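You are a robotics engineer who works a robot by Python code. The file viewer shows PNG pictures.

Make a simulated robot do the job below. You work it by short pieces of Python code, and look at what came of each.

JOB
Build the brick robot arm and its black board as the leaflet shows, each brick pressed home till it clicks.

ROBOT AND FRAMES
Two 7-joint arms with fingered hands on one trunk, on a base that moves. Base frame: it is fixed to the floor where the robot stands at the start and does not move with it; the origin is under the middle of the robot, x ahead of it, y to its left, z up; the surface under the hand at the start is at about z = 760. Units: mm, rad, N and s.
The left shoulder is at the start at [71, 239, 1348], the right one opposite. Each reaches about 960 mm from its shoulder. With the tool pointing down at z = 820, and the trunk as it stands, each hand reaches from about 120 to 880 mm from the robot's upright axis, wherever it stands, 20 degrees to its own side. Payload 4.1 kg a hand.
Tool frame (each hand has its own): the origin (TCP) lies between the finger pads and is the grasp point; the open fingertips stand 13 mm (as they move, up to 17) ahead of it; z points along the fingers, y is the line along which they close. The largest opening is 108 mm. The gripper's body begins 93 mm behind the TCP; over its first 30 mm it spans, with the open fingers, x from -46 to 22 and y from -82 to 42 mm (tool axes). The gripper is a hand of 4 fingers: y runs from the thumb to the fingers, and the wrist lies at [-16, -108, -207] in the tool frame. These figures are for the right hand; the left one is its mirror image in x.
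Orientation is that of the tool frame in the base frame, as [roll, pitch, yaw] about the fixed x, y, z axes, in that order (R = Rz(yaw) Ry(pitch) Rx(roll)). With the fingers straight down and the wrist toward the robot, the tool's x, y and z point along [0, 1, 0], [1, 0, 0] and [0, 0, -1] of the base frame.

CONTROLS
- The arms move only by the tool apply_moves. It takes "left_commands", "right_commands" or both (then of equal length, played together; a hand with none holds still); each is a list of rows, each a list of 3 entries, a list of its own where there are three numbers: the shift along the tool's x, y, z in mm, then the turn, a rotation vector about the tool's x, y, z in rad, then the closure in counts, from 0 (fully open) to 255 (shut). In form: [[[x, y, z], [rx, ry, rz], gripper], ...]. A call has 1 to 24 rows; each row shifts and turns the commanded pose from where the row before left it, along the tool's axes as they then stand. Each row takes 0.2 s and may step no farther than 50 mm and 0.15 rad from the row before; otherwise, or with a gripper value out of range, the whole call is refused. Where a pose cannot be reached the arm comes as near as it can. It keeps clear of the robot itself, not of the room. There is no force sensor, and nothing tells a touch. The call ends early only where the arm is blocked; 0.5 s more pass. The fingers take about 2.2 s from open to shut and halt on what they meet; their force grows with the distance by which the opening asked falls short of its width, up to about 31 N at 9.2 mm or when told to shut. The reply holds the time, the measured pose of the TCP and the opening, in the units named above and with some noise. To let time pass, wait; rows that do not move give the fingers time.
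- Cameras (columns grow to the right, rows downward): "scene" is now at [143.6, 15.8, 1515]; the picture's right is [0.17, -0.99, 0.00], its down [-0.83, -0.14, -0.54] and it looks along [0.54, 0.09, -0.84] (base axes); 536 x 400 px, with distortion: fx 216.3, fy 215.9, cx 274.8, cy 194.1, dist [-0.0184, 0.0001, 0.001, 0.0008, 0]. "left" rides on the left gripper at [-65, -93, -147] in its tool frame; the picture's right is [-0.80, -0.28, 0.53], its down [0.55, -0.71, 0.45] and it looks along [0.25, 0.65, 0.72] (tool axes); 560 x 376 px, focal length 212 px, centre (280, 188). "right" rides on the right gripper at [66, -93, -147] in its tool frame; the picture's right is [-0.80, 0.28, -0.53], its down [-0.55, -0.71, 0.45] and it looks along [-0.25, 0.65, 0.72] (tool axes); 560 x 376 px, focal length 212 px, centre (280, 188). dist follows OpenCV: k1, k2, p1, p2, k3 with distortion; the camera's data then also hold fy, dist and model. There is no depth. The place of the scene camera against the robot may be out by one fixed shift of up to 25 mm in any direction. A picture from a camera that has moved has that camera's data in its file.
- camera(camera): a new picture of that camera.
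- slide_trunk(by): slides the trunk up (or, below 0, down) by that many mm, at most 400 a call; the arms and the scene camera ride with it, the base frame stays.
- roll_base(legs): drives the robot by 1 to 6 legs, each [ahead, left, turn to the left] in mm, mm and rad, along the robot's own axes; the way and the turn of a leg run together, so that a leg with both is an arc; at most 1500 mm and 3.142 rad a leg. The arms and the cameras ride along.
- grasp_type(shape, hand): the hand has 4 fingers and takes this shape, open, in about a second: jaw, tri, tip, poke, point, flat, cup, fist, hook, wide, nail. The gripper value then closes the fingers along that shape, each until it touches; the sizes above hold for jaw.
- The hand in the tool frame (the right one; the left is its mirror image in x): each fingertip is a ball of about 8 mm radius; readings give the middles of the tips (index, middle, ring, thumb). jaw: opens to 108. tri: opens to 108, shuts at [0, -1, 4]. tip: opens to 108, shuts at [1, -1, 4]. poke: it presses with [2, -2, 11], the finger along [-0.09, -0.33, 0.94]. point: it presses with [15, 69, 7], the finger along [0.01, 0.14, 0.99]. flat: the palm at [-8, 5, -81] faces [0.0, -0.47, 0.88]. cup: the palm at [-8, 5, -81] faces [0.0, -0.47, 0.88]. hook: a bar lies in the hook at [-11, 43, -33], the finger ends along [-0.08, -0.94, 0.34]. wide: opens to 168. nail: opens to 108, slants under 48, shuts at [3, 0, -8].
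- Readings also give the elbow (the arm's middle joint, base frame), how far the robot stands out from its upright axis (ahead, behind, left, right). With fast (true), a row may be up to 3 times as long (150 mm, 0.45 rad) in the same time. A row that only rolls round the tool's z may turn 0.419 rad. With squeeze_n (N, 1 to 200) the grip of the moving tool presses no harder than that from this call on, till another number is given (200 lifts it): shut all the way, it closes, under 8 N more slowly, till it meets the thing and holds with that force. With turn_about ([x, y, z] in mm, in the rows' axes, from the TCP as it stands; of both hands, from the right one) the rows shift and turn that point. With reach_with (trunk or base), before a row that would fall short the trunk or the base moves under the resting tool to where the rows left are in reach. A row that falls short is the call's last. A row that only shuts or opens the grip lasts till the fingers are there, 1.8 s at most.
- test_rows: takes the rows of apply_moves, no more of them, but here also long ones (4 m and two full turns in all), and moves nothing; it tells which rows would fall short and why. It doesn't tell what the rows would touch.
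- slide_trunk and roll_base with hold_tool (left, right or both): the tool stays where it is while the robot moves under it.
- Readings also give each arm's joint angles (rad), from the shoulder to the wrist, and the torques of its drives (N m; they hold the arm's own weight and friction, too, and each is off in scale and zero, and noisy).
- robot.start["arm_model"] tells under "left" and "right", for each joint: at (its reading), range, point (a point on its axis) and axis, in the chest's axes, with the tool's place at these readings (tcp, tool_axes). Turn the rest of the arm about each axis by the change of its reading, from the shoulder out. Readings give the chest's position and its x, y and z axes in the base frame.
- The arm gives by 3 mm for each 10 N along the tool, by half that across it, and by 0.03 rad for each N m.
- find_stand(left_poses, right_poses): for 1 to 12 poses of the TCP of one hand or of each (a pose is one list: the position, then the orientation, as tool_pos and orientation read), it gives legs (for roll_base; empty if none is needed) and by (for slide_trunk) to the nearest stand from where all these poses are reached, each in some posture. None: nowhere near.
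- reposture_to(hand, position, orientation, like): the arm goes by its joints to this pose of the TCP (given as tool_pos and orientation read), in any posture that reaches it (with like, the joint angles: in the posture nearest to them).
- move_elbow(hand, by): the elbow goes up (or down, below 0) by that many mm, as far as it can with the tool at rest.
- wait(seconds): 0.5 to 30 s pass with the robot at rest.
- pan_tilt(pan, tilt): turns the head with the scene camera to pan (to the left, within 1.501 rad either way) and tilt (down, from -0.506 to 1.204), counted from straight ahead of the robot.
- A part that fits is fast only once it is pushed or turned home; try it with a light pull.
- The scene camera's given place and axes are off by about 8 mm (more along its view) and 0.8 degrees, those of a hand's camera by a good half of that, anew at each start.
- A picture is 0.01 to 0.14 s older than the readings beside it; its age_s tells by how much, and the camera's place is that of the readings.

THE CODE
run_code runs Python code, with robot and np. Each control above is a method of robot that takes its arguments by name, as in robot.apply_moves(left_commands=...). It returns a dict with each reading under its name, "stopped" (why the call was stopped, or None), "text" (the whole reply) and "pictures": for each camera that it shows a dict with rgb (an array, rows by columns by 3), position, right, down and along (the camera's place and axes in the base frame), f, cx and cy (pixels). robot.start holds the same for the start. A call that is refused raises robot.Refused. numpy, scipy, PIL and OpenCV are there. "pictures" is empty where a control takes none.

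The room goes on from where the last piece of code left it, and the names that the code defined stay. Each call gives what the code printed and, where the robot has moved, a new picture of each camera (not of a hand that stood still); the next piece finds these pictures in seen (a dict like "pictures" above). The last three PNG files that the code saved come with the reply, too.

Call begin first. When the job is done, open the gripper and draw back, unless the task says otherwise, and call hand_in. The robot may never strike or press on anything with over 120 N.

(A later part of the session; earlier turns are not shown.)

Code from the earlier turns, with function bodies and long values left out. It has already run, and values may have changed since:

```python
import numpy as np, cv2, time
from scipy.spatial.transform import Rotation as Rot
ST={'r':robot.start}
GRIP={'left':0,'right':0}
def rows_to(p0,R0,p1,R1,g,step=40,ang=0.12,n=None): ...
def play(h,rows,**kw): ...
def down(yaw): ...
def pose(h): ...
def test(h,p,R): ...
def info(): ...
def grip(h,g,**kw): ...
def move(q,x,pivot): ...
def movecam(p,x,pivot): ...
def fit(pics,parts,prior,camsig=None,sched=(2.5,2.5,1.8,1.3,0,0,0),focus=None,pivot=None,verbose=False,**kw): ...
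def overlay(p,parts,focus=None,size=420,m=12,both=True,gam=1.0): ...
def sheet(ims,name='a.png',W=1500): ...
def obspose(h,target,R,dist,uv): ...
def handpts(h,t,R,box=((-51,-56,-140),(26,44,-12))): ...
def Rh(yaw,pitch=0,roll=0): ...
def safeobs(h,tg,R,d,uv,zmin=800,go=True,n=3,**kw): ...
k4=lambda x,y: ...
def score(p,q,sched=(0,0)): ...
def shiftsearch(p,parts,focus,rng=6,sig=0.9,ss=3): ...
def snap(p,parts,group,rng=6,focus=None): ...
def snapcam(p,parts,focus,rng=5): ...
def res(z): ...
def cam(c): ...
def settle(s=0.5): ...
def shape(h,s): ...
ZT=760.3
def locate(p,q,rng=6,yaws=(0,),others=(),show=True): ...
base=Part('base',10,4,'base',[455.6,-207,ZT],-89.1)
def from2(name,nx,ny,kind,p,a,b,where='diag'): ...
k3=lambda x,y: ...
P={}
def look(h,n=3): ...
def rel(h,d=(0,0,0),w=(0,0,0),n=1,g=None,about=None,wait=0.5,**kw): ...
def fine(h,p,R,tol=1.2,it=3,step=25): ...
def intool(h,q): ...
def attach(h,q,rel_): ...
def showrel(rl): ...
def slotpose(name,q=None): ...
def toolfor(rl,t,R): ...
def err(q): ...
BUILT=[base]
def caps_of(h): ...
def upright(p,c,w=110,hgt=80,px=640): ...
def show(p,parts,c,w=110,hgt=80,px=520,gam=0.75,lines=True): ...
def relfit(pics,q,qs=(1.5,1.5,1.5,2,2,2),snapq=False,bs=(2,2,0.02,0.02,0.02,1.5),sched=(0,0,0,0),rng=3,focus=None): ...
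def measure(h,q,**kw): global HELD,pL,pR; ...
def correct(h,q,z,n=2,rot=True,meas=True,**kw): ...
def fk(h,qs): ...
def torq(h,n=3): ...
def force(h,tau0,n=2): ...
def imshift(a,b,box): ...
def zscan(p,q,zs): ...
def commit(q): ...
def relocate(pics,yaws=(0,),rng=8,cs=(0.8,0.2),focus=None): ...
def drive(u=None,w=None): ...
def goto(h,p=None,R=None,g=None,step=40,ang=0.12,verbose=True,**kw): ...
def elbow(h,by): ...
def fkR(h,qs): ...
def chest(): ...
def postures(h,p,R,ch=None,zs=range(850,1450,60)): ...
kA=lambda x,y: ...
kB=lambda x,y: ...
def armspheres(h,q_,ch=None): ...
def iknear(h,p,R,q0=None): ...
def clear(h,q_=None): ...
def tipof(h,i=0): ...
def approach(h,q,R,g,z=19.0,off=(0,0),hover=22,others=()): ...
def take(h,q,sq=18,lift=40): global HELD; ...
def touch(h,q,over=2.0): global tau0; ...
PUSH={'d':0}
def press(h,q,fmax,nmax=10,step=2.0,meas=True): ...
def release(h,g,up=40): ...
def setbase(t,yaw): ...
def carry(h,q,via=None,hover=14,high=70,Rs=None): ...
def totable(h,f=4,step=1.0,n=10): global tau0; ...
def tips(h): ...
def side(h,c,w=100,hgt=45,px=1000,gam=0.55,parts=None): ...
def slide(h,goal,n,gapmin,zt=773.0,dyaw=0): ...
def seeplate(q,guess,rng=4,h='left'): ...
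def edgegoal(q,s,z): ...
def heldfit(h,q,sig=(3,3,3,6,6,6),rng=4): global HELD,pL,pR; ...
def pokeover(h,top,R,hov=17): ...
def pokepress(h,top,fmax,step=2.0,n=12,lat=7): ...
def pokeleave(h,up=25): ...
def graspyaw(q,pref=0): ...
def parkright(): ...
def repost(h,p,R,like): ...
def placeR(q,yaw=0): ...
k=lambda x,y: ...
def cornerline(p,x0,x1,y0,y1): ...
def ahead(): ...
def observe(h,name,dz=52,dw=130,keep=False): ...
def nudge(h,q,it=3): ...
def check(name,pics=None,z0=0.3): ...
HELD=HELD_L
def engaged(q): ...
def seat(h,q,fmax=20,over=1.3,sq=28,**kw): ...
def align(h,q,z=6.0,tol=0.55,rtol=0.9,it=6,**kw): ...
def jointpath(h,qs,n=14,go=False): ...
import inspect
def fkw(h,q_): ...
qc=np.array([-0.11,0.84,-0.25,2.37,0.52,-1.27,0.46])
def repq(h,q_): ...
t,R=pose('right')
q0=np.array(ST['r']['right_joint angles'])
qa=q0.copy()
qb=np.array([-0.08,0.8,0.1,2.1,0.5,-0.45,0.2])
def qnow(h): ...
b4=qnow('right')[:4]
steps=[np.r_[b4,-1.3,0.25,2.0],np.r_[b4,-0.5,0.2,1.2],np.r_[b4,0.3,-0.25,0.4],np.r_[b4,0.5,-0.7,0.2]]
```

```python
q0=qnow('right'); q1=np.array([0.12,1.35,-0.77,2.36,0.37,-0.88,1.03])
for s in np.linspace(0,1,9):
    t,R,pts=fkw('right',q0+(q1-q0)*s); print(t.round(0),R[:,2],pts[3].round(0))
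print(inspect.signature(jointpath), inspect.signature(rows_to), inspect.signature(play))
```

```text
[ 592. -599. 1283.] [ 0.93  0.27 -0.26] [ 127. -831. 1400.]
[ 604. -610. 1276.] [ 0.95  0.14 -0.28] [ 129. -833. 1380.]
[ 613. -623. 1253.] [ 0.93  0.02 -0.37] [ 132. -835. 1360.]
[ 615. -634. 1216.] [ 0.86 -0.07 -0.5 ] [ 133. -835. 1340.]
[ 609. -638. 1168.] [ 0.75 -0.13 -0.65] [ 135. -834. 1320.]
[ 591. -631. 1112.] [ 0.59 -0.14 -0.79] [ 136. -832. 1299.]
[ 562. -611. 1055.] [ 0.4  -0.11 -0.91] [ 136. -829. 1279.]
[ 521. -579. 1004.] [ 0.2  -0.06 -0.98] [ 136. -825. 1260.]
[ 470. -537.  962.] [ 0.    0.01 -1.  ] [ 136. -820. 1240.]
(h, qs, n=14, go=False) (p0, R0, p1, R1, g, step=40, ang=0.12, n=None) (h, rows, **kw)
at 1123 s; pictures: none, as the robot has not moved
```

```python
def follow(h,qa,qb,s0,s1,n):
    t,R=pose(h); rows=[]
    for s in np.linspace(s0,s1,n+1)[1:]:
        t1,R1,_=fkw(h,qa+(qb-qa)*s); rows+=rows_to(t,R,t1,R1,GRIP[h],step=35,ang=0.11); t,R=t1,R1
    r=play(h,rows); settle(); info(); return r
r=follow('right',q0,q1,0,0.5,6); print(r.get('stopped'))
if qnow('right')[5]<-0.3 and qnow('right')[6]<2.8:
    r=follow('right',q0,q1,0.5,1,6); print(r.get('stopped'))
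```

```text
base [   3.03 -215.9     0.  ] 1.2513819163956619 chest [   7.79 -214.19 1338.6 ] t 1126.6
left [521.2  -38.23 926.1 ] rpy [  0.06   0.03 -30.02] elb [ 198.84  267.97 1069.9 ] q [0.314, 0.754, -0.766, 2.199, 0.443, -1.218, 0.55] tri 43.4
right [ 608.24 -636.62 1167.1 ] rpy [ -8.26 -48.67   1.58] elb [ 141.25 -831.55 1346.4 ] q [0.225, 1.62, -0.806, 2.154, -0.67, -0.892, 2.094] tri 24.7
None
base [   3.03 -215.9     0.  ] 1.2513819163956619 chest [   5.66 -215.92 1337.6 ] t 1130.0
left [521.23 -38.13 926.  ] rpy [  0.06   0.03 -30.02] elb [ 203.7  268.7 1070.5] q [0.318, 0.756, -0.766, 2.201, 0.445, -1.218, 0.553] tri 43.4
right [ 475.51 -535.76  960.8 ] rpy [ 0.17 -0.32 16.16] elb [ 179.62 -819.94 1306.4 ] q [0.469, 1.515, -1.244, 2.346, 0.185, -0.735, 1.349] tri 24.7
None
at 1130 s; pictures: scene, right
```

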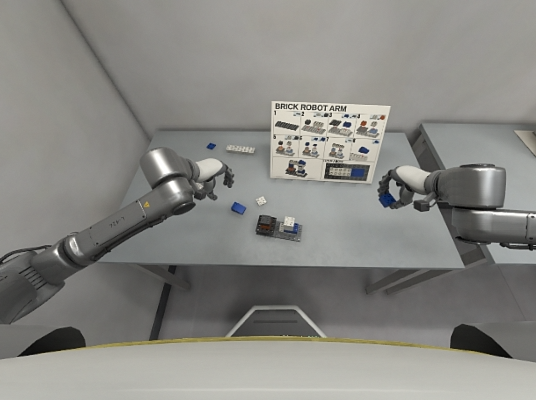

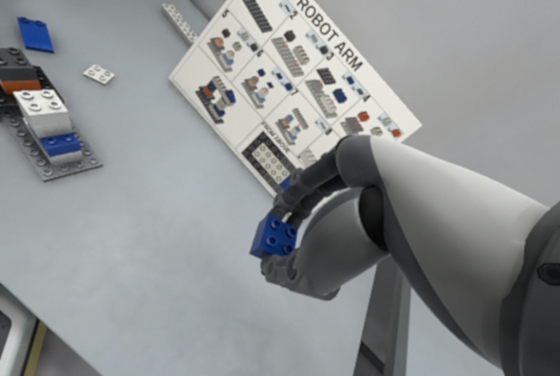

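```python
elbow('right',-120); info()
q=P['b22']
observe('left','b22'); info()
```

```text
right elbow [ 119.42 -805.53 1197.2 ] [0.009, 1.225, -0.586, 2.361, 0.438, -0.97, 0.86] [ 475.51 -535.76  960.9 ]
base [   3. -216.    0.] 1.2513819163956619 chest [   6.  -215.5 1342.4] t 1131.4
left [521.13 -38.1  926.  ] rpy [  0.06   0.03 -30.02] elb [ 198.09  266.95 1072.9 ] q [0.312, 0.752, -0.771, 2.19, 0.438, -1.208, 0.548] tri 43.4
right [ 475.51 -535.76  960.9 ] rpy [ 0.29 -0.32 16.16] elb [ 119.42 -805.53 1197.2 ] q [0.009, 1.225, -0.586, 2.361, 0.438, -0.97, 0.86] tri 24.7
left leaflet 254 palm | back wall 441 palm | side wall 109 elbow | table 134 cam [0.188, 0.852, -0.911, 1.838, 0.323, 0.049, -0.021]
base [   3.03 -215.9     0.  ] 1.2513819163956619 chest [   5.9  -215.15 1342.3 ] t 1135.7
left [555.82 -49.79 884.8 ] rpy [ 25.03 -34.98 -70.05] elb [ 147.01  296.48 1083.9 ] q [0.188, 0.852, -0.911, 1.838, 0.323, 0.049, -0.021] fist 0.0
right [ 475.57 -535.26  960.8 ] rpy [ 0.17 -0.32 16.16] elb [ 119.42 -805.53 1197.2 ] q [0.01, 1.225, -0.588, 2.361, 0.436, -0.972, 0.862] tri 24.5
at 1136 s; pictures: scene, left
```

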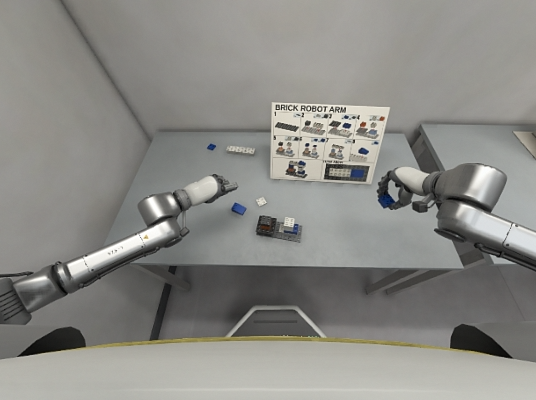

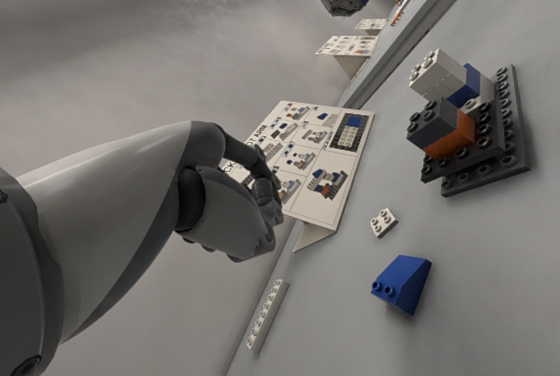

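```python
print(HELD)
heldfit('right',q); print(HELD)
Rs=placeR(q); print(Rot.from_matrix(Rs).as_euler('xyz',degrees=True))
carry('right',q,Rs=Rs); info()
```

```text
(array([-0.36, -1.49, 13.55]), array([[-1.  ,  0.05,  0.02],
       [ 0.05,  1.  ,  0.  ],
       [-0.02,  0.  , -1.  ]]))
b22: 471.43 -534.24 945.84 yaw -69.51 tilt -2.0,0.7 [np.float64(1.32), None] in tool [ 2.08 -3.78 14.94] rot [ -1.74  -1.8  -85.66] 1135.7
(array([ 2.08, -3.78, 14.94]), array([[-1.  ,  0.07,  0.03],
       [ 0.08,  1.  ,  0.03],
       [-0.03,  0.03, -1.  ]]))
[ -0.12   0.02 -99.43]
right fine 1 err [-0.61 -0.49 -0.32] [ 0.3  -0.01 -0.2 ]
leaflet 233 palm | back wall 482 palm | side wall 558 cam | table 139 palm elbow [ 229.06 -480.71  989.  ]
base [   3.03 -215.9     0.  ] 1.2513819163956619 chest [   7.57 -213.59 1340.9 ] t 1142.1
left [555.77 -48.31 885.6 ] rpy [ 24.93 -35.12 -69.97] elb [ 147.59  299.55 1077.7 ] q [0.188, 0.852, -0.908, 1.843, 0.323, 0.044, -0.019] fist 0.0
right [ 470.83 -181.9   859.4 ] rpy [  2.24  -1.41 -13.98] elb [ 229.06 -480.71  989.  ] q [0.356, 0.188, -1.187, 1.843, -0.283, -1.724, 1.511] tri 24.9
at 1142 s; pictures: scene, right
```

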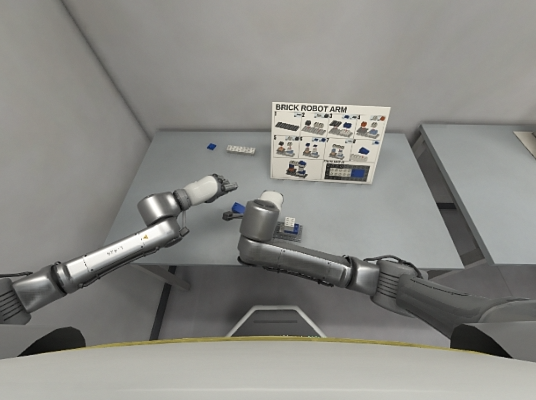

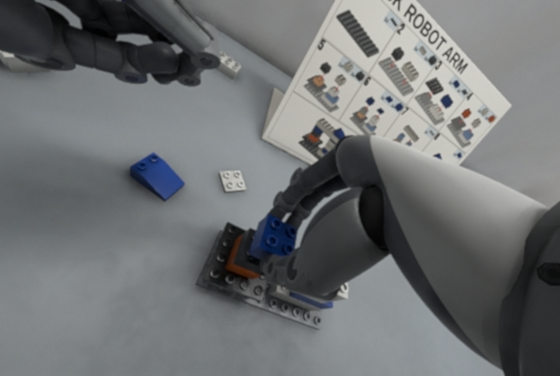

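```python
o=measure('right',q,qs=(3,3,3,3,3,4),sched=(1.8,1.3,1.0,0,0,0))
o=measure('right',q)
```

```text
b22 err [ 0.56 -2.29 13.39] rot [ 0.49  0.28 -0.5 ] rms [1.54, 1.17] last 0.04 | base [ 461.26 -225.85] -99.36
b22 err [ 0.59 -2.36 13.38] rot [ 0.48  0.26 -0.44] rms [1.67, 1.2] last 0.02 | base [ 461.56 -226.24] -99.36
at 1142 s; pictures: none, as the robot has not moved
```

```python
seat('right',q,fmax=19)
```

```text
b22 err [ 0.81 -0.18  6.57] rot [-0.02 -0.15 -0.3 ] rms [1.77, 1.16] last 0.07 | base [ 461.49 -226.51] -99.36
b22 err [0.62 0.89 6.89] rot [-0.12  0.09 -0.42] rms [1.77, 1.13] last 0.07 | base [ 461.5  -227.13] -99.31
b22 err [-0.3  -0.5   6.97] rot [-0.07 -0.04 -0.03] rms [1.7, 1.1] last 0.12 | base [ 461.65 -226.69] -99.32
aligned True
F [ 0.7   0.31 -5.27]
b22 err [-0.31  0.67  3.8 ] rot [-0.88 -0.22  0.07] rms [1.58, 1.11] last 0.09 | base [ 461.76 -226.61] -99.4
not engaged
b22 err [-0.19  1.18  5.09] rot [ 0.06 -0.28  0.3 ] rms [1.58, 1.19] last 0.08 | base [ 461.83 -226.71] -99.44
b22 err [-0.1   0.75  5.46] rot [ 0.2  -0.45  0.81] rms [1.77, 1.14] last 0.04 | base [ 461.89 -226.62] -99.44
b22 err [0.58 0.77 5.77] rot [ 0.04 -0.26 -0.07] rms [1.6, 1.08] last 0.15 | base [ 461.87 -226.66] -99.43
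b22 err [ 0.51 -0.41  4.88] rot [ 0.31 -0.43  0.12] rms [1.6, 1.11] last 0.09 | base [ 462.2  -226.63] -99.38
aligned True
F [-0.05 -0.11 -3.15]
b22 err [-0.72  0.21  3.83] rot [-0.39 -0.77 -0.52] rms [1.49, 1.12] last 0.03 | base [ 462.57 -226.62] -99.42
not engaged
b22 err [-0.07  0.39  6.22] rot [ 0.28 -0.46 -0.62] rms [1.68, 1.12] last 0.1 | base [ 462.6  -226.61] -99.4
at 1160 s; pictures: scene, right
```

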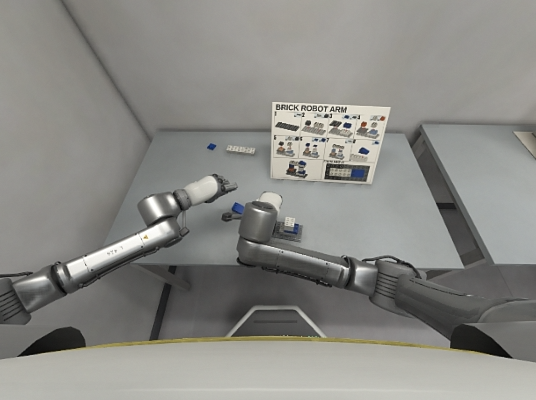

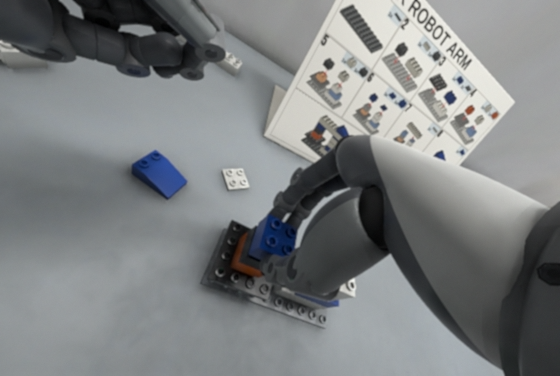

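```python
align('right',q,z=5.5)
touch('right',q,1.8)
print(engaged(q), err(q))
pl=look('left'); pr=look('right')
c=q.t+[0,0,0]
sheet([show(pl,BUILT+[q],c,w=90,hgt=70,px=700,gam=0.6),show(pr,BUILT+[q],c,w=90,hgt=70,px=700,gam=0.6)])
```

```text
F [ 0.04  0.41 -6.8 ]
b22 err [-0.84 -0.35  3.86] rot [-0.17 -0.9  -0.42] rms [1.86, 1.11] last 0.02 | base [ 463.28 -226.56] -99.45
False (array([-0.84, -0.35,  3.86]), array([-0.17, -0.9 , -0.42]))
at 1163 s; pictures: scene, a.png
```

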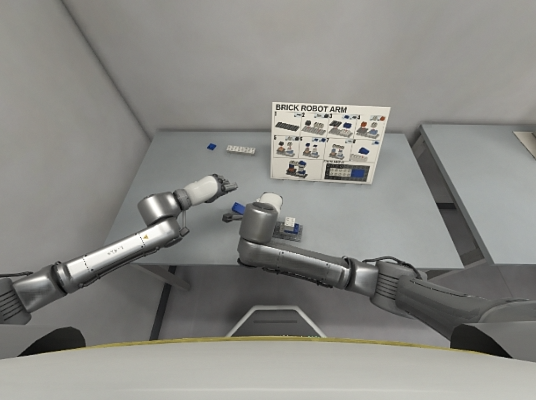

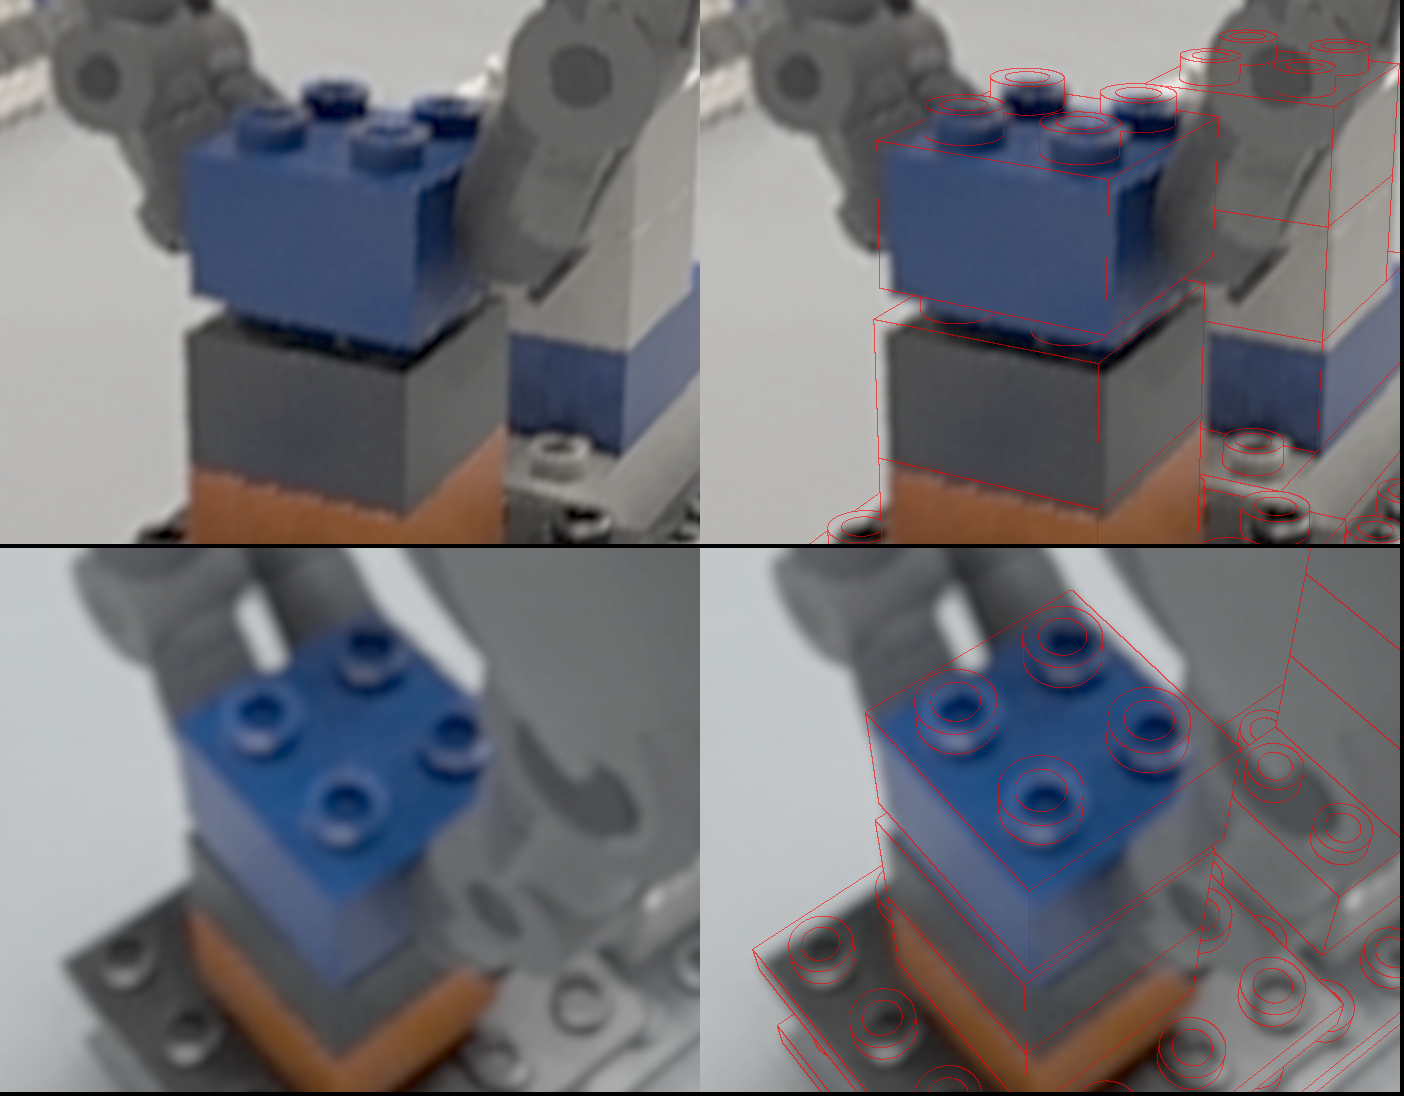

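```python
rel('right',d=(1.5,0.3,0.8)); measure('right',q); print(engaged(q))
```

```text
b22 err [-0.86 -0.36  3.87] rot [-0.28 -0.69 -0.06] rms [1.45, 1.2] last 0.04 | base [ 463.47 -226.64] -99.65
False
at 1164 s; pictures: scene
```

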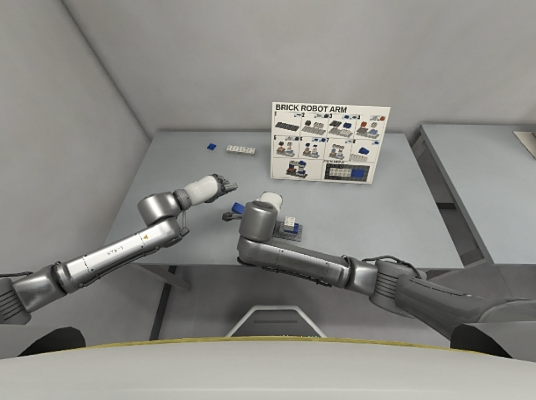

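```python
def aimto(h,q,tgt,tol=0.45,it=6):
    for i in range(it):
        e,w=err(q); d=np.array(tgt)-e
        if np.abs(d[:2]).max()<tol and abs(d[2])<0.9 and np.abs(w).max()<0.8: return True
        rel(h,d=d,w=-w*0.8,about=q.t.copy()); measure(h,q)
    return False
rel('right',d=(0,0,2.0)); measure('right',q)
print(aimto('right',q,(0.7,0.1,5.3)))
touch('right',q,1.5); print(engaged(q))
```

```text
b22 err [-0.75 -1.43  4.01] rot [ 0.23 -0.04 -0.06] rms [1.63, 1.14] last 0.06 | base [ 463.28 -226.24] -99.65
b22 err [-0.31  0.51  5.45] rot [ 0.14 -0.07 -0.24] rms [1.83, 1.1] last 0.16 | base [ 463.28 -226.45] -99.68
b22 err [0.36 0.4  5.96] rot [ 0.16 -0.01 -0.34] rms [1.83, 1.08] last 0.07 | base [ 463.28 -226.44] -99.63
True
F [ 0.53 -0.47 -4.66]
b22 err [1.22 0.15 3.92] rot [-0.01 -0.21 -0.34] rms [1.48, 1.12] last 0.03 | base [ 463.01 -226.57] -99.61
False
at 1171 s; pictures: scene
```

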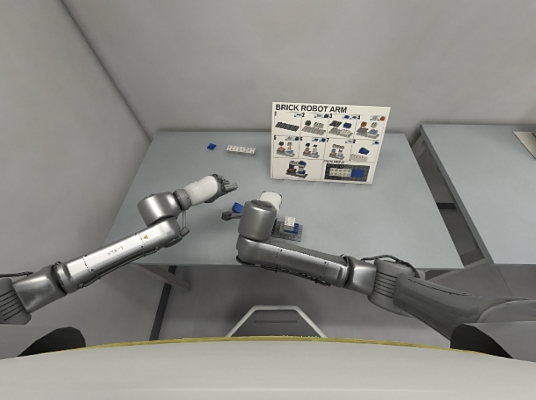

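```python
for k in range(4):
    e,w=err(q)
    rel('right',d=(-e[0]*0.5,-e[1]*0.5,1.8)); measure('right',q)
    aimto('right',q,(0,0,5.0),tol=0.5)
    touch('right',q,1.5); e,w=err(q); print('->',engaged(q),e)
    if engaged(q) or np.abs(e[:2]).max()<0.55: break
```

```text
b22 err [1.03 0.15 3.98] rot [-0.24 -0.08 -0.36] rms [1.69, 1.13] last 0.1 | base [ 463.23 -226.66] -99.58
b22 err [-0.03 -0.82  4.35] rot [0.17 0.23 0.44] rms [1.61, 1.12] last 0.09 | base [ 463.44 -226.  ] -99.61
b22 err [-0.05  0.29  5.62] rot [ 0.19 -0.39 -0.14] rms [1.65, 1.09] last 0.13 | base [ 463.6  -226.36] -99.6
F [ 0.31  0.66 -2.47]
b22 err [ 0.31 -0.4   3.07] rot [-0.38  0.13  0.85] rms [2.25, 1.12] last 0.06 | base [ 462.61 -226.28] -100.44
-> True [ 0.31 -0.4   3.07]
at 1178 s; pictures: scene
```

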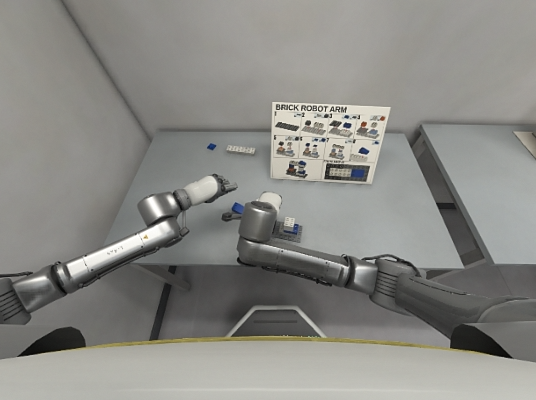

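```python
print(GRIP, PUSH)
grip('right',255,squeeze_n=28)
press('right',q,19)
pl=look('left'); sheet([show(pl,BUILT+[q],q.t,w=90,hgt=70,px=700,gam=0.6,lines=False)])
```

```text
{'left': 0, 'right': 255} {'d': 0}
0 F [ 1.42  0.46 -6.74] dz -1.4 21.2 [5.2, 4.4, 2.8]
1 F [-0.59 -1.27 -6.78] dz -1.5 20.8 [5.0, 3.9, 2.8]
2 F [ 0.77  0.36 -8.26] dz -3.2 20.9 [5.0, 3.9, 2.8]
3 F [ -0.32  -1.62 -12.99] dz -3.6 20.9 [5.0, 3.9, 2.8]
4 F [  1.33  -0.07 -16.96] dz -4.3 21.2 [5.0, 3.9, 2.8]
5 F [  1.11   0.34 -21.42] dz -4.6 21.3 [5.1, 3.9, 2.8]
zscan [ 8.27 12.47 14.1  15.39 15.65]
b22 err [ 0.36 -0.56 -0.46] rot [-0.59 -0.24  0.82] rms [1.64, 1.09] last 0.04 | base [ 462.54 -225.19] -100.14
in tool [-1.17 -2.66 14.  ] rot [ -1.39  -2.29 -84.94]
at 1189 s; pictures: scene, right, a.png
```

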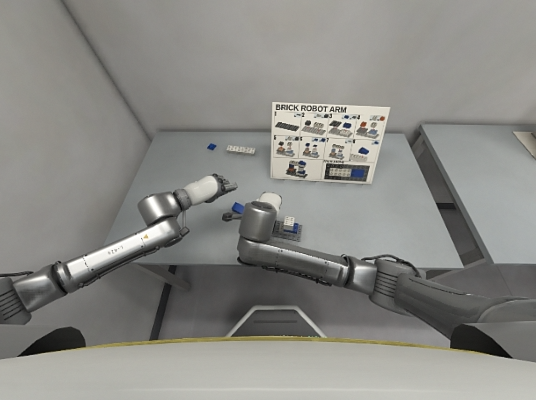

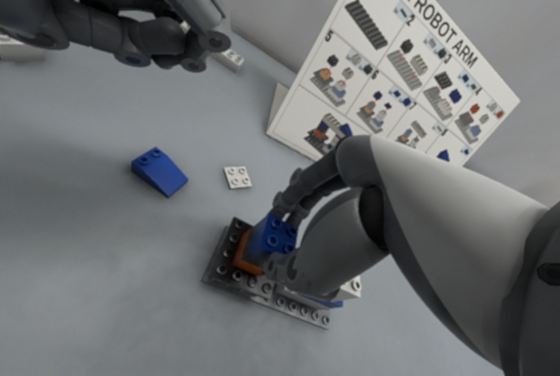

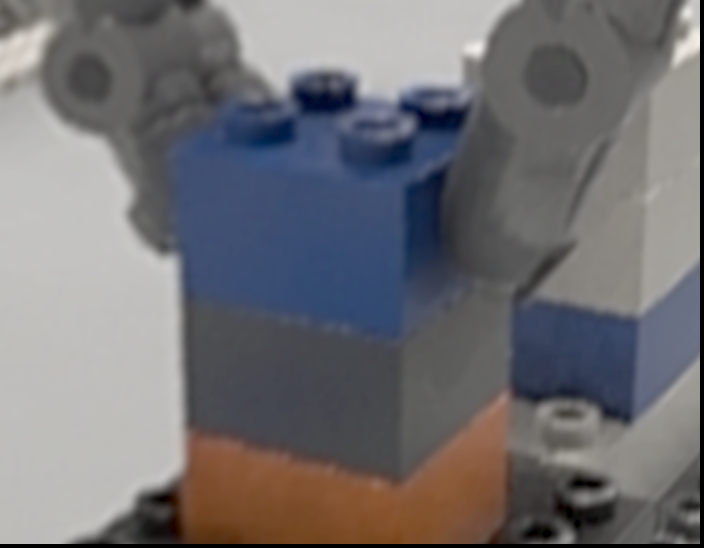

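```python
release('right',150); commit(q); info()
pr=look('right'); pl=look('left')
relocate([pr,pl],yaws=(-4,-2,0,2,4))
print([b.name for b in BUILT], base)
sheet([show(pr,BUILT,base.t+[0,0,45],w=220,hgt=170,px=700,gam=0.6),show(pl,BUILT,base.t+[0,0,45],w=220,hgt=150,px=700,gam=0.6)])
```

```text
unload [-0.59 -2.18 -6.95]
unload [ 1.02 -0.08 -3.5 ]
unload [ 0.11  0.12 -0.02]
gap 44.9
base [   3.03 -215.9     0.  ] 1.2513819163956619 chest [   8.26 -212.76 1340.3 ] t 1200.8
left [556.63 -48.59 886.1 ] rpy [ 25.   -35.1  -70.01] elb [ 144.75  299.22 1078.3 ] q [0.188, 0.852, -0.908, 1.843, 0.323, 0.044, -0.019] fist 0.0
right [ 473.12 -178.75  886.9 ] rpy [  1.43  -1.12 -14.52] elb [ 241.54 -474.99  991.7 ] q [0.387, 0.169, -1.169, 1.89, -0.26, -1.812, 1.485] tri 44.9
score 0.50 -2 [-3.08  1.86  0.  ] base: 461.36 -224.64 760.36 yaw -100.38 tilt 0.2,0.2 [2.33, 1.43] 0.37
['base', 'dark1', 'w24', 'b23', 'blkpl', 'orange', 'w22a', 'dark2', 'w22b', 'b22'] base: 461.36 -224.64 760.36 yaw -100.38 tilt 0.2,0.2
at 1201 s; pictures: scene, right, a.png
```

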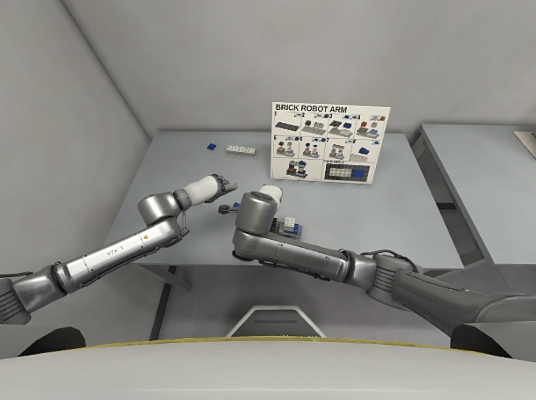

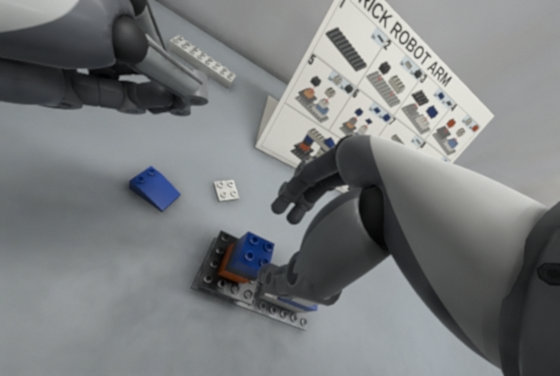

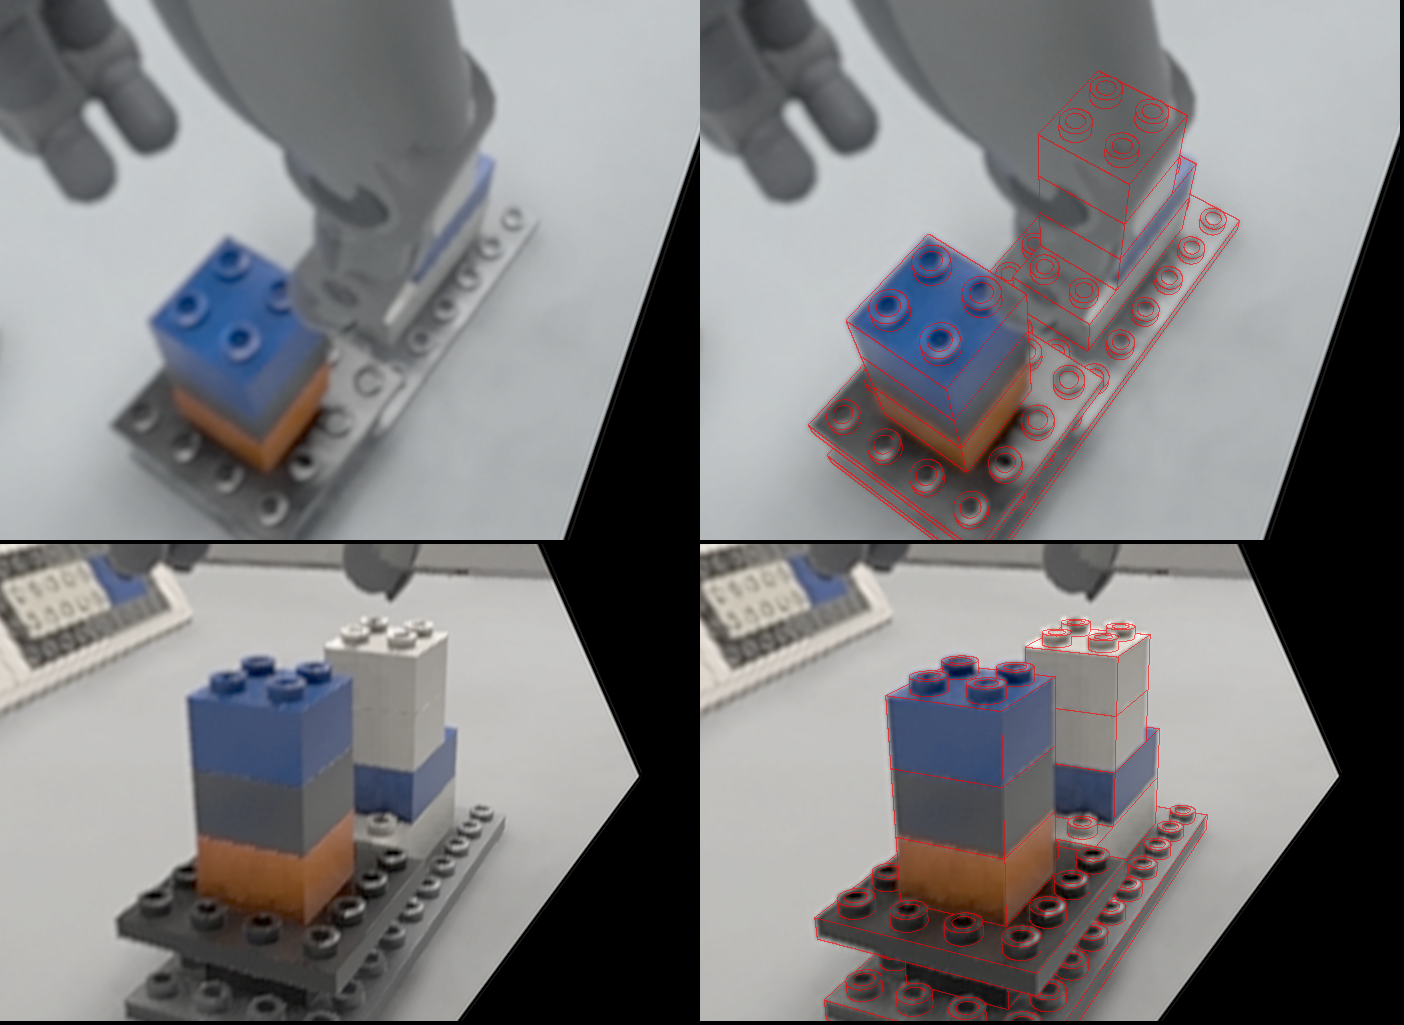

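```python
t,R=pose('right'); goto('right',t+[0,0,40],R); parkright()
print(P['bluepl'],P['w28'],P['slope'])
t,R=pose('left')
goto('left',np.array([540,0,930.]),down(-25),step=30,ang=0.09); settle(); info(); clear('left')
```

```text
right at [ 472.09 -176.42  926.4 ] err [-1.03  2.33 -0.5 ] rot [2. 0. 1.] gap 44.9
bluepl: 882.89 102.05 760.24 yaw -113.73 tilt 0.0,0.0 w28: 852.51 -43.38 760.26 yaw -98.84 tilt 0.0,-0.0 slope: 545.08 -66.76 760.15 yaw -112.42 tilt -0.0,0.0
left at [537.76  -0.19 931.  ] err [-2.24 -0.19  1.  ] rot [-2.  0.  3.] gap 0.0
base [   3.03 -215.9     0.  ] 1.2513819163956619 chest [   6.63 -214.86 1337.8 ] t 1208.2
left [537.8   -0.41 930.9 ] rpy [ -0.23  -0.03 -24.86] elb [ 191.71  282.27 1080.1 ] q [0.297, 0.794, -0.696, 2.168, 0.473, -1.196, 0.571] fist 0.0
right [ 399.54 -580.27  920.5 ] rpy [ 0.29 -0.21 20.06] elb [  69.46 -834.4  1279.2 ] q [-0.222, 1.47, -0.686, 2.327, 0.134, -0.588, 1.087] tri 44.9
at 1208 s; pictures: scene, right, left
```

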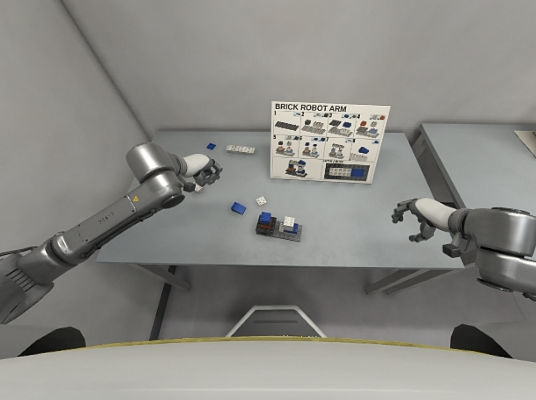

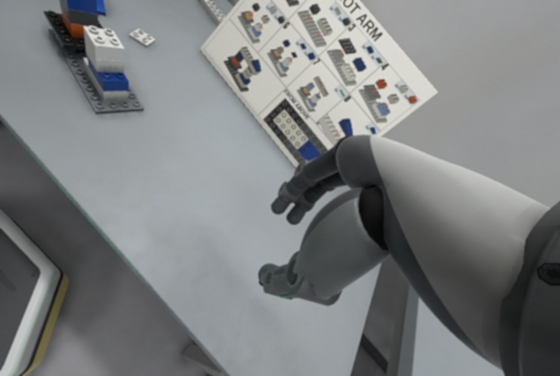

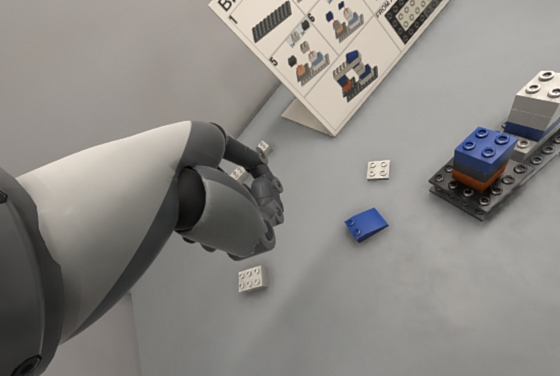

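```python
drive(u=230); shape('left','nail'); info()
for g in (100,130,150,165,180,200,230,255,150):
    grip('left',g); r=ST['r']; print(g,r['left_finger_gap'],r['left_fingertips'])
print(clear('left'))
```

```text
base [ 238.56 -215.89    0.  ] 1.1367903573694953 chest [ 241.02 -214.16 1339.4 ] t 1211.0
left [772.47   0.2  929.5 ] rpy [ -0.23  -0.03 -24.92] elb [ 424.5   280.66 1078.7 ] q [0.297, 0.794, -0.696, 2.168, 0.475, -1.196, 0.571] fist 0.0
right [ 631.98 -581.03  922.3 ] rpy [ 0.34 -0.26 19.94] elb [ 304.02 -832.18 1278.5 ] q [-0.218, 1.47, -0.686, 2.327, 0.138, -0.59, 1.086] tri 44.9
base [ 238.56 -215.89    0.  ] 1.1367903573694953 chest [ 240.7  -214.16 1339.4 ] t 1211.9
left [772.22   0.08 929.7 ] rpy [ -0.23  -0.03 -24.92] elb [ 424.5   280.66 1078.7 ] q [0.297, 0.794, -0.696, 2.168, 0.473, -1.196, 0.571] nail 101.5
right [ 631.76 -581.06  922.5 ] rpy [ 0.34 -0.26 19.94] elb [ 304.02 -832.18 1278.5 ] q [-0.22, 1.471, -0.686, 2.327, 0.136, -0.59, 1.087] tri 44.9
100 67.4 [[0.0, 36.8, 1.8], [9.9, -4.7, -52.4], [26.5, -7.0, -61.9], [3.1, -37.3, 1.5]]
130 53.5 [[-0.3, 33.3, -5.1], [10.5, -4.3, -50.4], [27.6, -7.3, -59.9], [1.6, -33.1, -6.1]]
150 44.3 [[-0.6, 26.1, -9.0], [10.2, -4.4, -54.1], [27.0, -8.8, -63.1], [1.3, -29.4, -8.0]]
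165 37.9 [[-1.0, 26.0, -8.3], [10.5, -3.5, -51.8], [27.0, -8.4, -60.5], [0.5, -26.7, -9.0]]
180 34.0 [[-1.8, 24.5, -8.1], [10.5, -3.5, -51.8], [27.0, -8.4, -60.5], [1.2, -25.1, -9.4]]
200 23.6 [[-1.9, 19.2, -8.4], [9.6, -4.1, -50.9], [27.0, -8.4, -60.5], [0.0, -20.3, -8.9]]
230 12.2 [[-2.9, 12.1, -8.1], [9.6, -4.1, -50.9], [27.0, -8.4, -60.5], [-0.5, -13.5, -9.0]]
255 0.0 [[-2.8, 4.3, -6.9], [9.4, -3.7, -52.8], [26.4, -7.0, -61.0], [-2.1, -6.6, -9.0]]
150 43.4 [[0.3, 29.8, -8.1], [8.9, -3.9, -50.2], [26.3, -7.6, -59.6], [1.3, -29.7, -9.0]]
leaflet 161 palm | back wall 171 palm | side wall 124 elbow | table 212 palm
at 1222 s; pictures: scene, right, left
```

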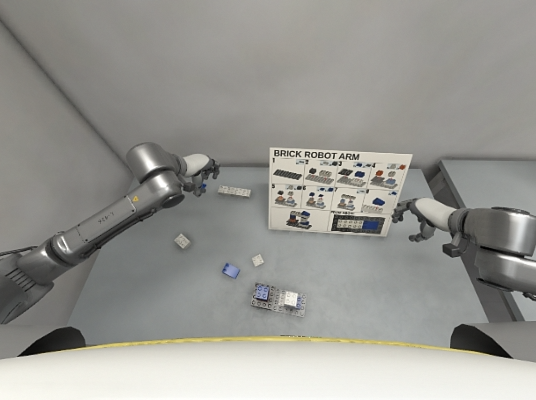

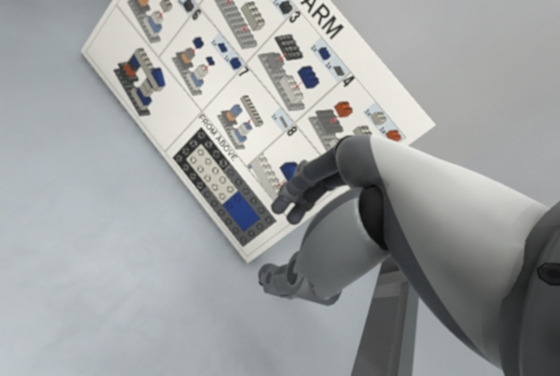

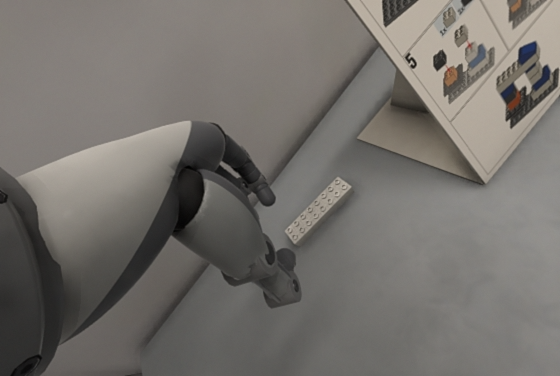

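```python
q=P['bluepl']; R=down(q.yaw+90)
print(test('left',np.r_[q.t[:2],ZT+45],R))
goto('left',np.r_[q.t[:2],ZT+100],R); goto('left',np.r_[q.t[:2],ZT+40],R); settle(); print(clear('left'))
p=look('left'); locate(p,q,rng=8,yaws=(-3,0,3)); info()
sheet([show(p,[q],q.t,w=90,hgt=70,px=700,gam=0.6)])
```

```text
every row is in reach
left at [883.37 101.39 859.7 ] err [ 0.47 -0.66 -0.6 ] rot [ 5. -1. -1.] gap 43.5
left at [882.26 101.22 799.  ] err [-0.63 -0.83 -1.3 ] rot [-4.  1. -1.] gap 43.5
leaflet 243 cam | back wall 60 palm | side wall 147 elbow | table 82 palm
bluepl: 884.37 100.54 760.18 yaw -113.72 tilt 0.0,0.0 score 0.91 [np.float64(1.3)] last [-0.  0.  0.]
base [ 238.56 -215.89    0.  ] 1.1367903573694953 chest [ 241.3  -213.94 1339.4 ] t 1225.7
left [882.58 100.91 799.  ] rpy [ -0.23  -0.09 -23.77] elb [ 468.32  258.22 1076.8 ] q [0.407, 0.728, -0.716, 1.51, 0.7, -0.757, 0.211] nail 43.5
right [ 632.23 -580.9   922.6 ] rpy [ 0.34 -0.26 19.94] elb [ 304.02 -832.18 1278.5 ] q [-0.22, 1.471, -0.686, 2.327, 0.136, -0.59, 1.087] tri 44.9
at 1226 s; pictures: scene, left, a.png
```

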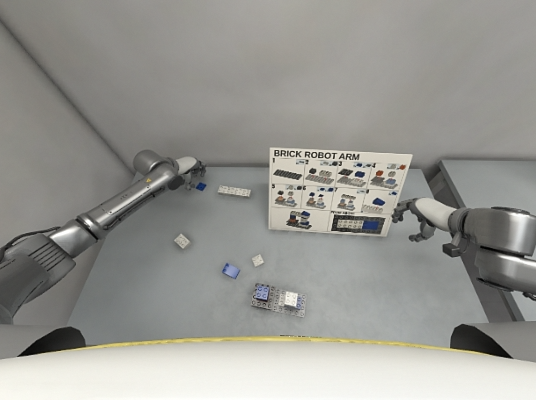

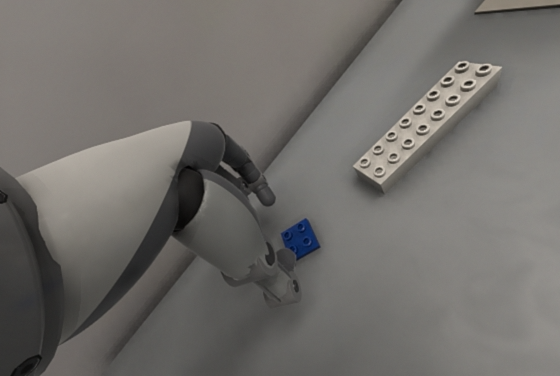

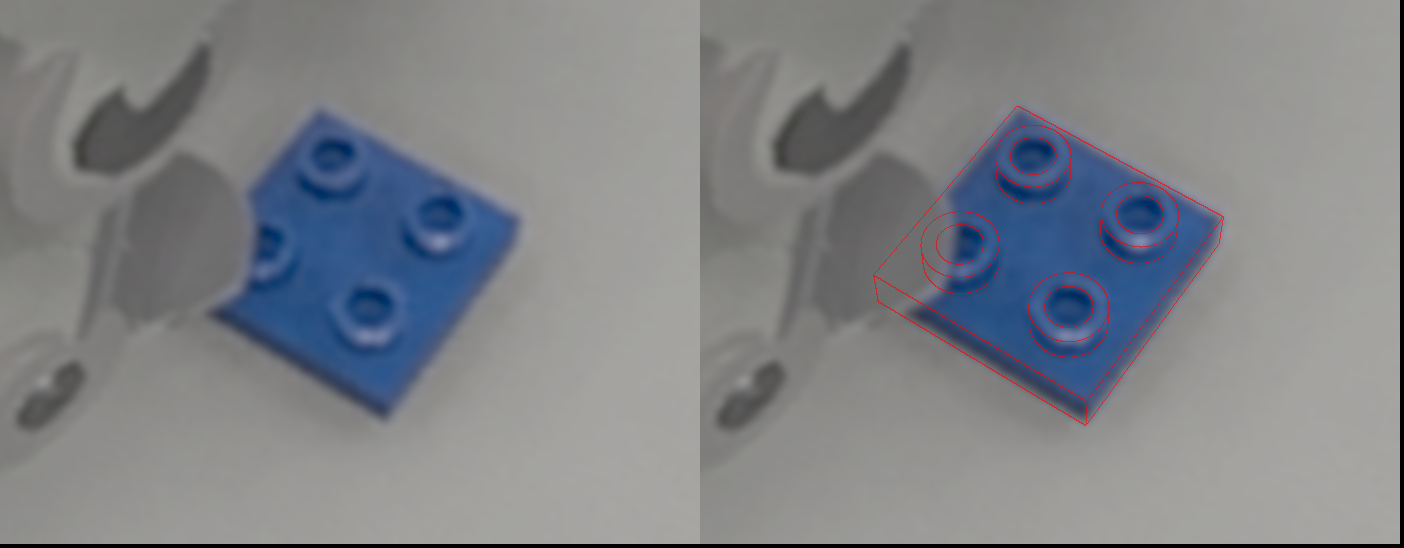

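```python
R=down(q.yaw+90)
fine('left',np.r_[q.t[:2],ZT+16],R,tol=1.0)
p=look('left'); locate(p,q,rng=4)
fine('left',np.r_[q.t[:2],ZT+6],R,tol=1.0)
p=look('left'); locate(p,q,rng=4); intool('left',q); print(clear('left'))
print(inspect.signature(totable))
sheet([show(p,[q],q.t,w=110,hgt=90,px=700,gam=0.6)])
```

```text
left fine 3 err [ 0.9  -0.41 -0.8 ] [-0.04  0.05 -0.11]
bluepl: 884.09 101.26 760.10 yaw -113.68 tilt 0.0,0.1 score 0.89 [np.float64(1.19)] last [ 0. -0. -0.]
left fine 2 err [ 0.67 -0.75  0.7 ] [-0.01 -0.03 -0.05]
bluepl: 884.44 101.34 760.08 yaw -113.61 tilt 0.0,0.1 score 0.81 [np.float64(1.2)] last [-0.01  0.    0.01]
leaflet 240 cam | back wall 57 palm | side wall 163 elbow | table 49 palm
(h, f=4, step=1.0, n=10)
at 1231 s; pictures: scene, left, a.png
```

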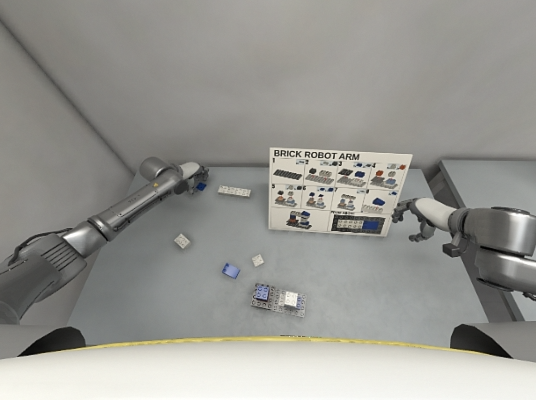

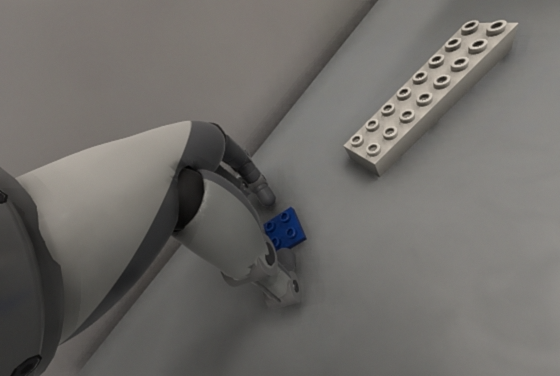

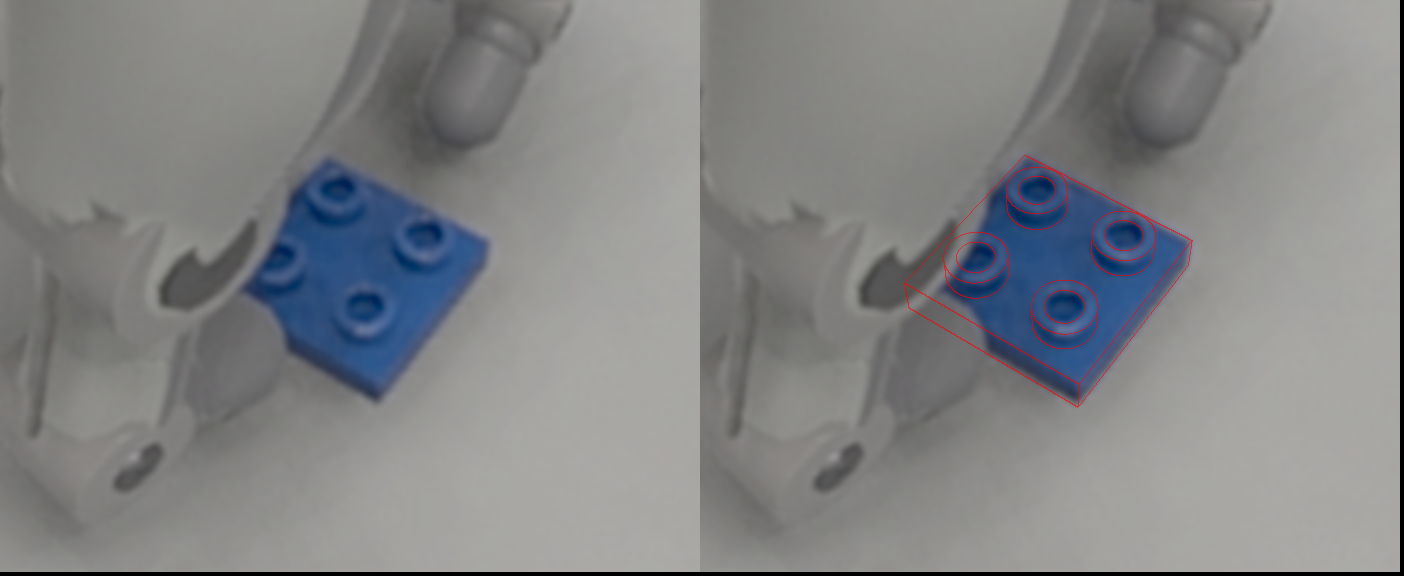

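```python
totable('left',2.5,1.2,10); print(pose('left')[0]-[0,0,ZT], ST['r']['left_fingertips'])
p0=look('left')
grip('left',255,squeeze_n=5); settle(0.5); r=ST['r']; print(r['left_finger_gap'],r['left_fingertips'],pose('left')[0]-[0,0,ZT])
p1=look('left')
rel('left',d=(0,0,24),n=4); r=ST['r']; print(r['left_finger_gap'],r['left_fingertips'],pose('left')[0]-[0,0,ZT])
p2=look('left')
sheet([show(p,[q],pose('left')[0]-[0,0,dz],w=90,hgt=80,px=490,gam=0.6,lines=False) for p,dz in((p0,20),(p1,20),(p2,0))])
```

```text
6 F [-0.85  0.52 -4.64] [884.89  99.94 761.5 ] [768.5, 811.7, 770.3]
[884.89  99.94   1.2 ] [[0.4, 29.6, -6.8], [8.9, -3.9, -50.2], [26.3, -7.6, -59.6], [1.3, -29.7, -9.0]]
28.1 [[-0.9, 20.9, -8.2], [9.0, -3.3, -52.5], [26.5, -8.4, -61.3], [0.1, -21.3, -9.2]] [884.83 100.07   0.6 ]
27.0 [[-1.8, 21.3, -7.1], [8.5, -3.9, -60.6], [26.6, -5.8, -68.8], [0.1, -21.3, -9.2]] [886.09 100.4   22.3 ]
at 1245 s; pictures: scene, left, a.png
```

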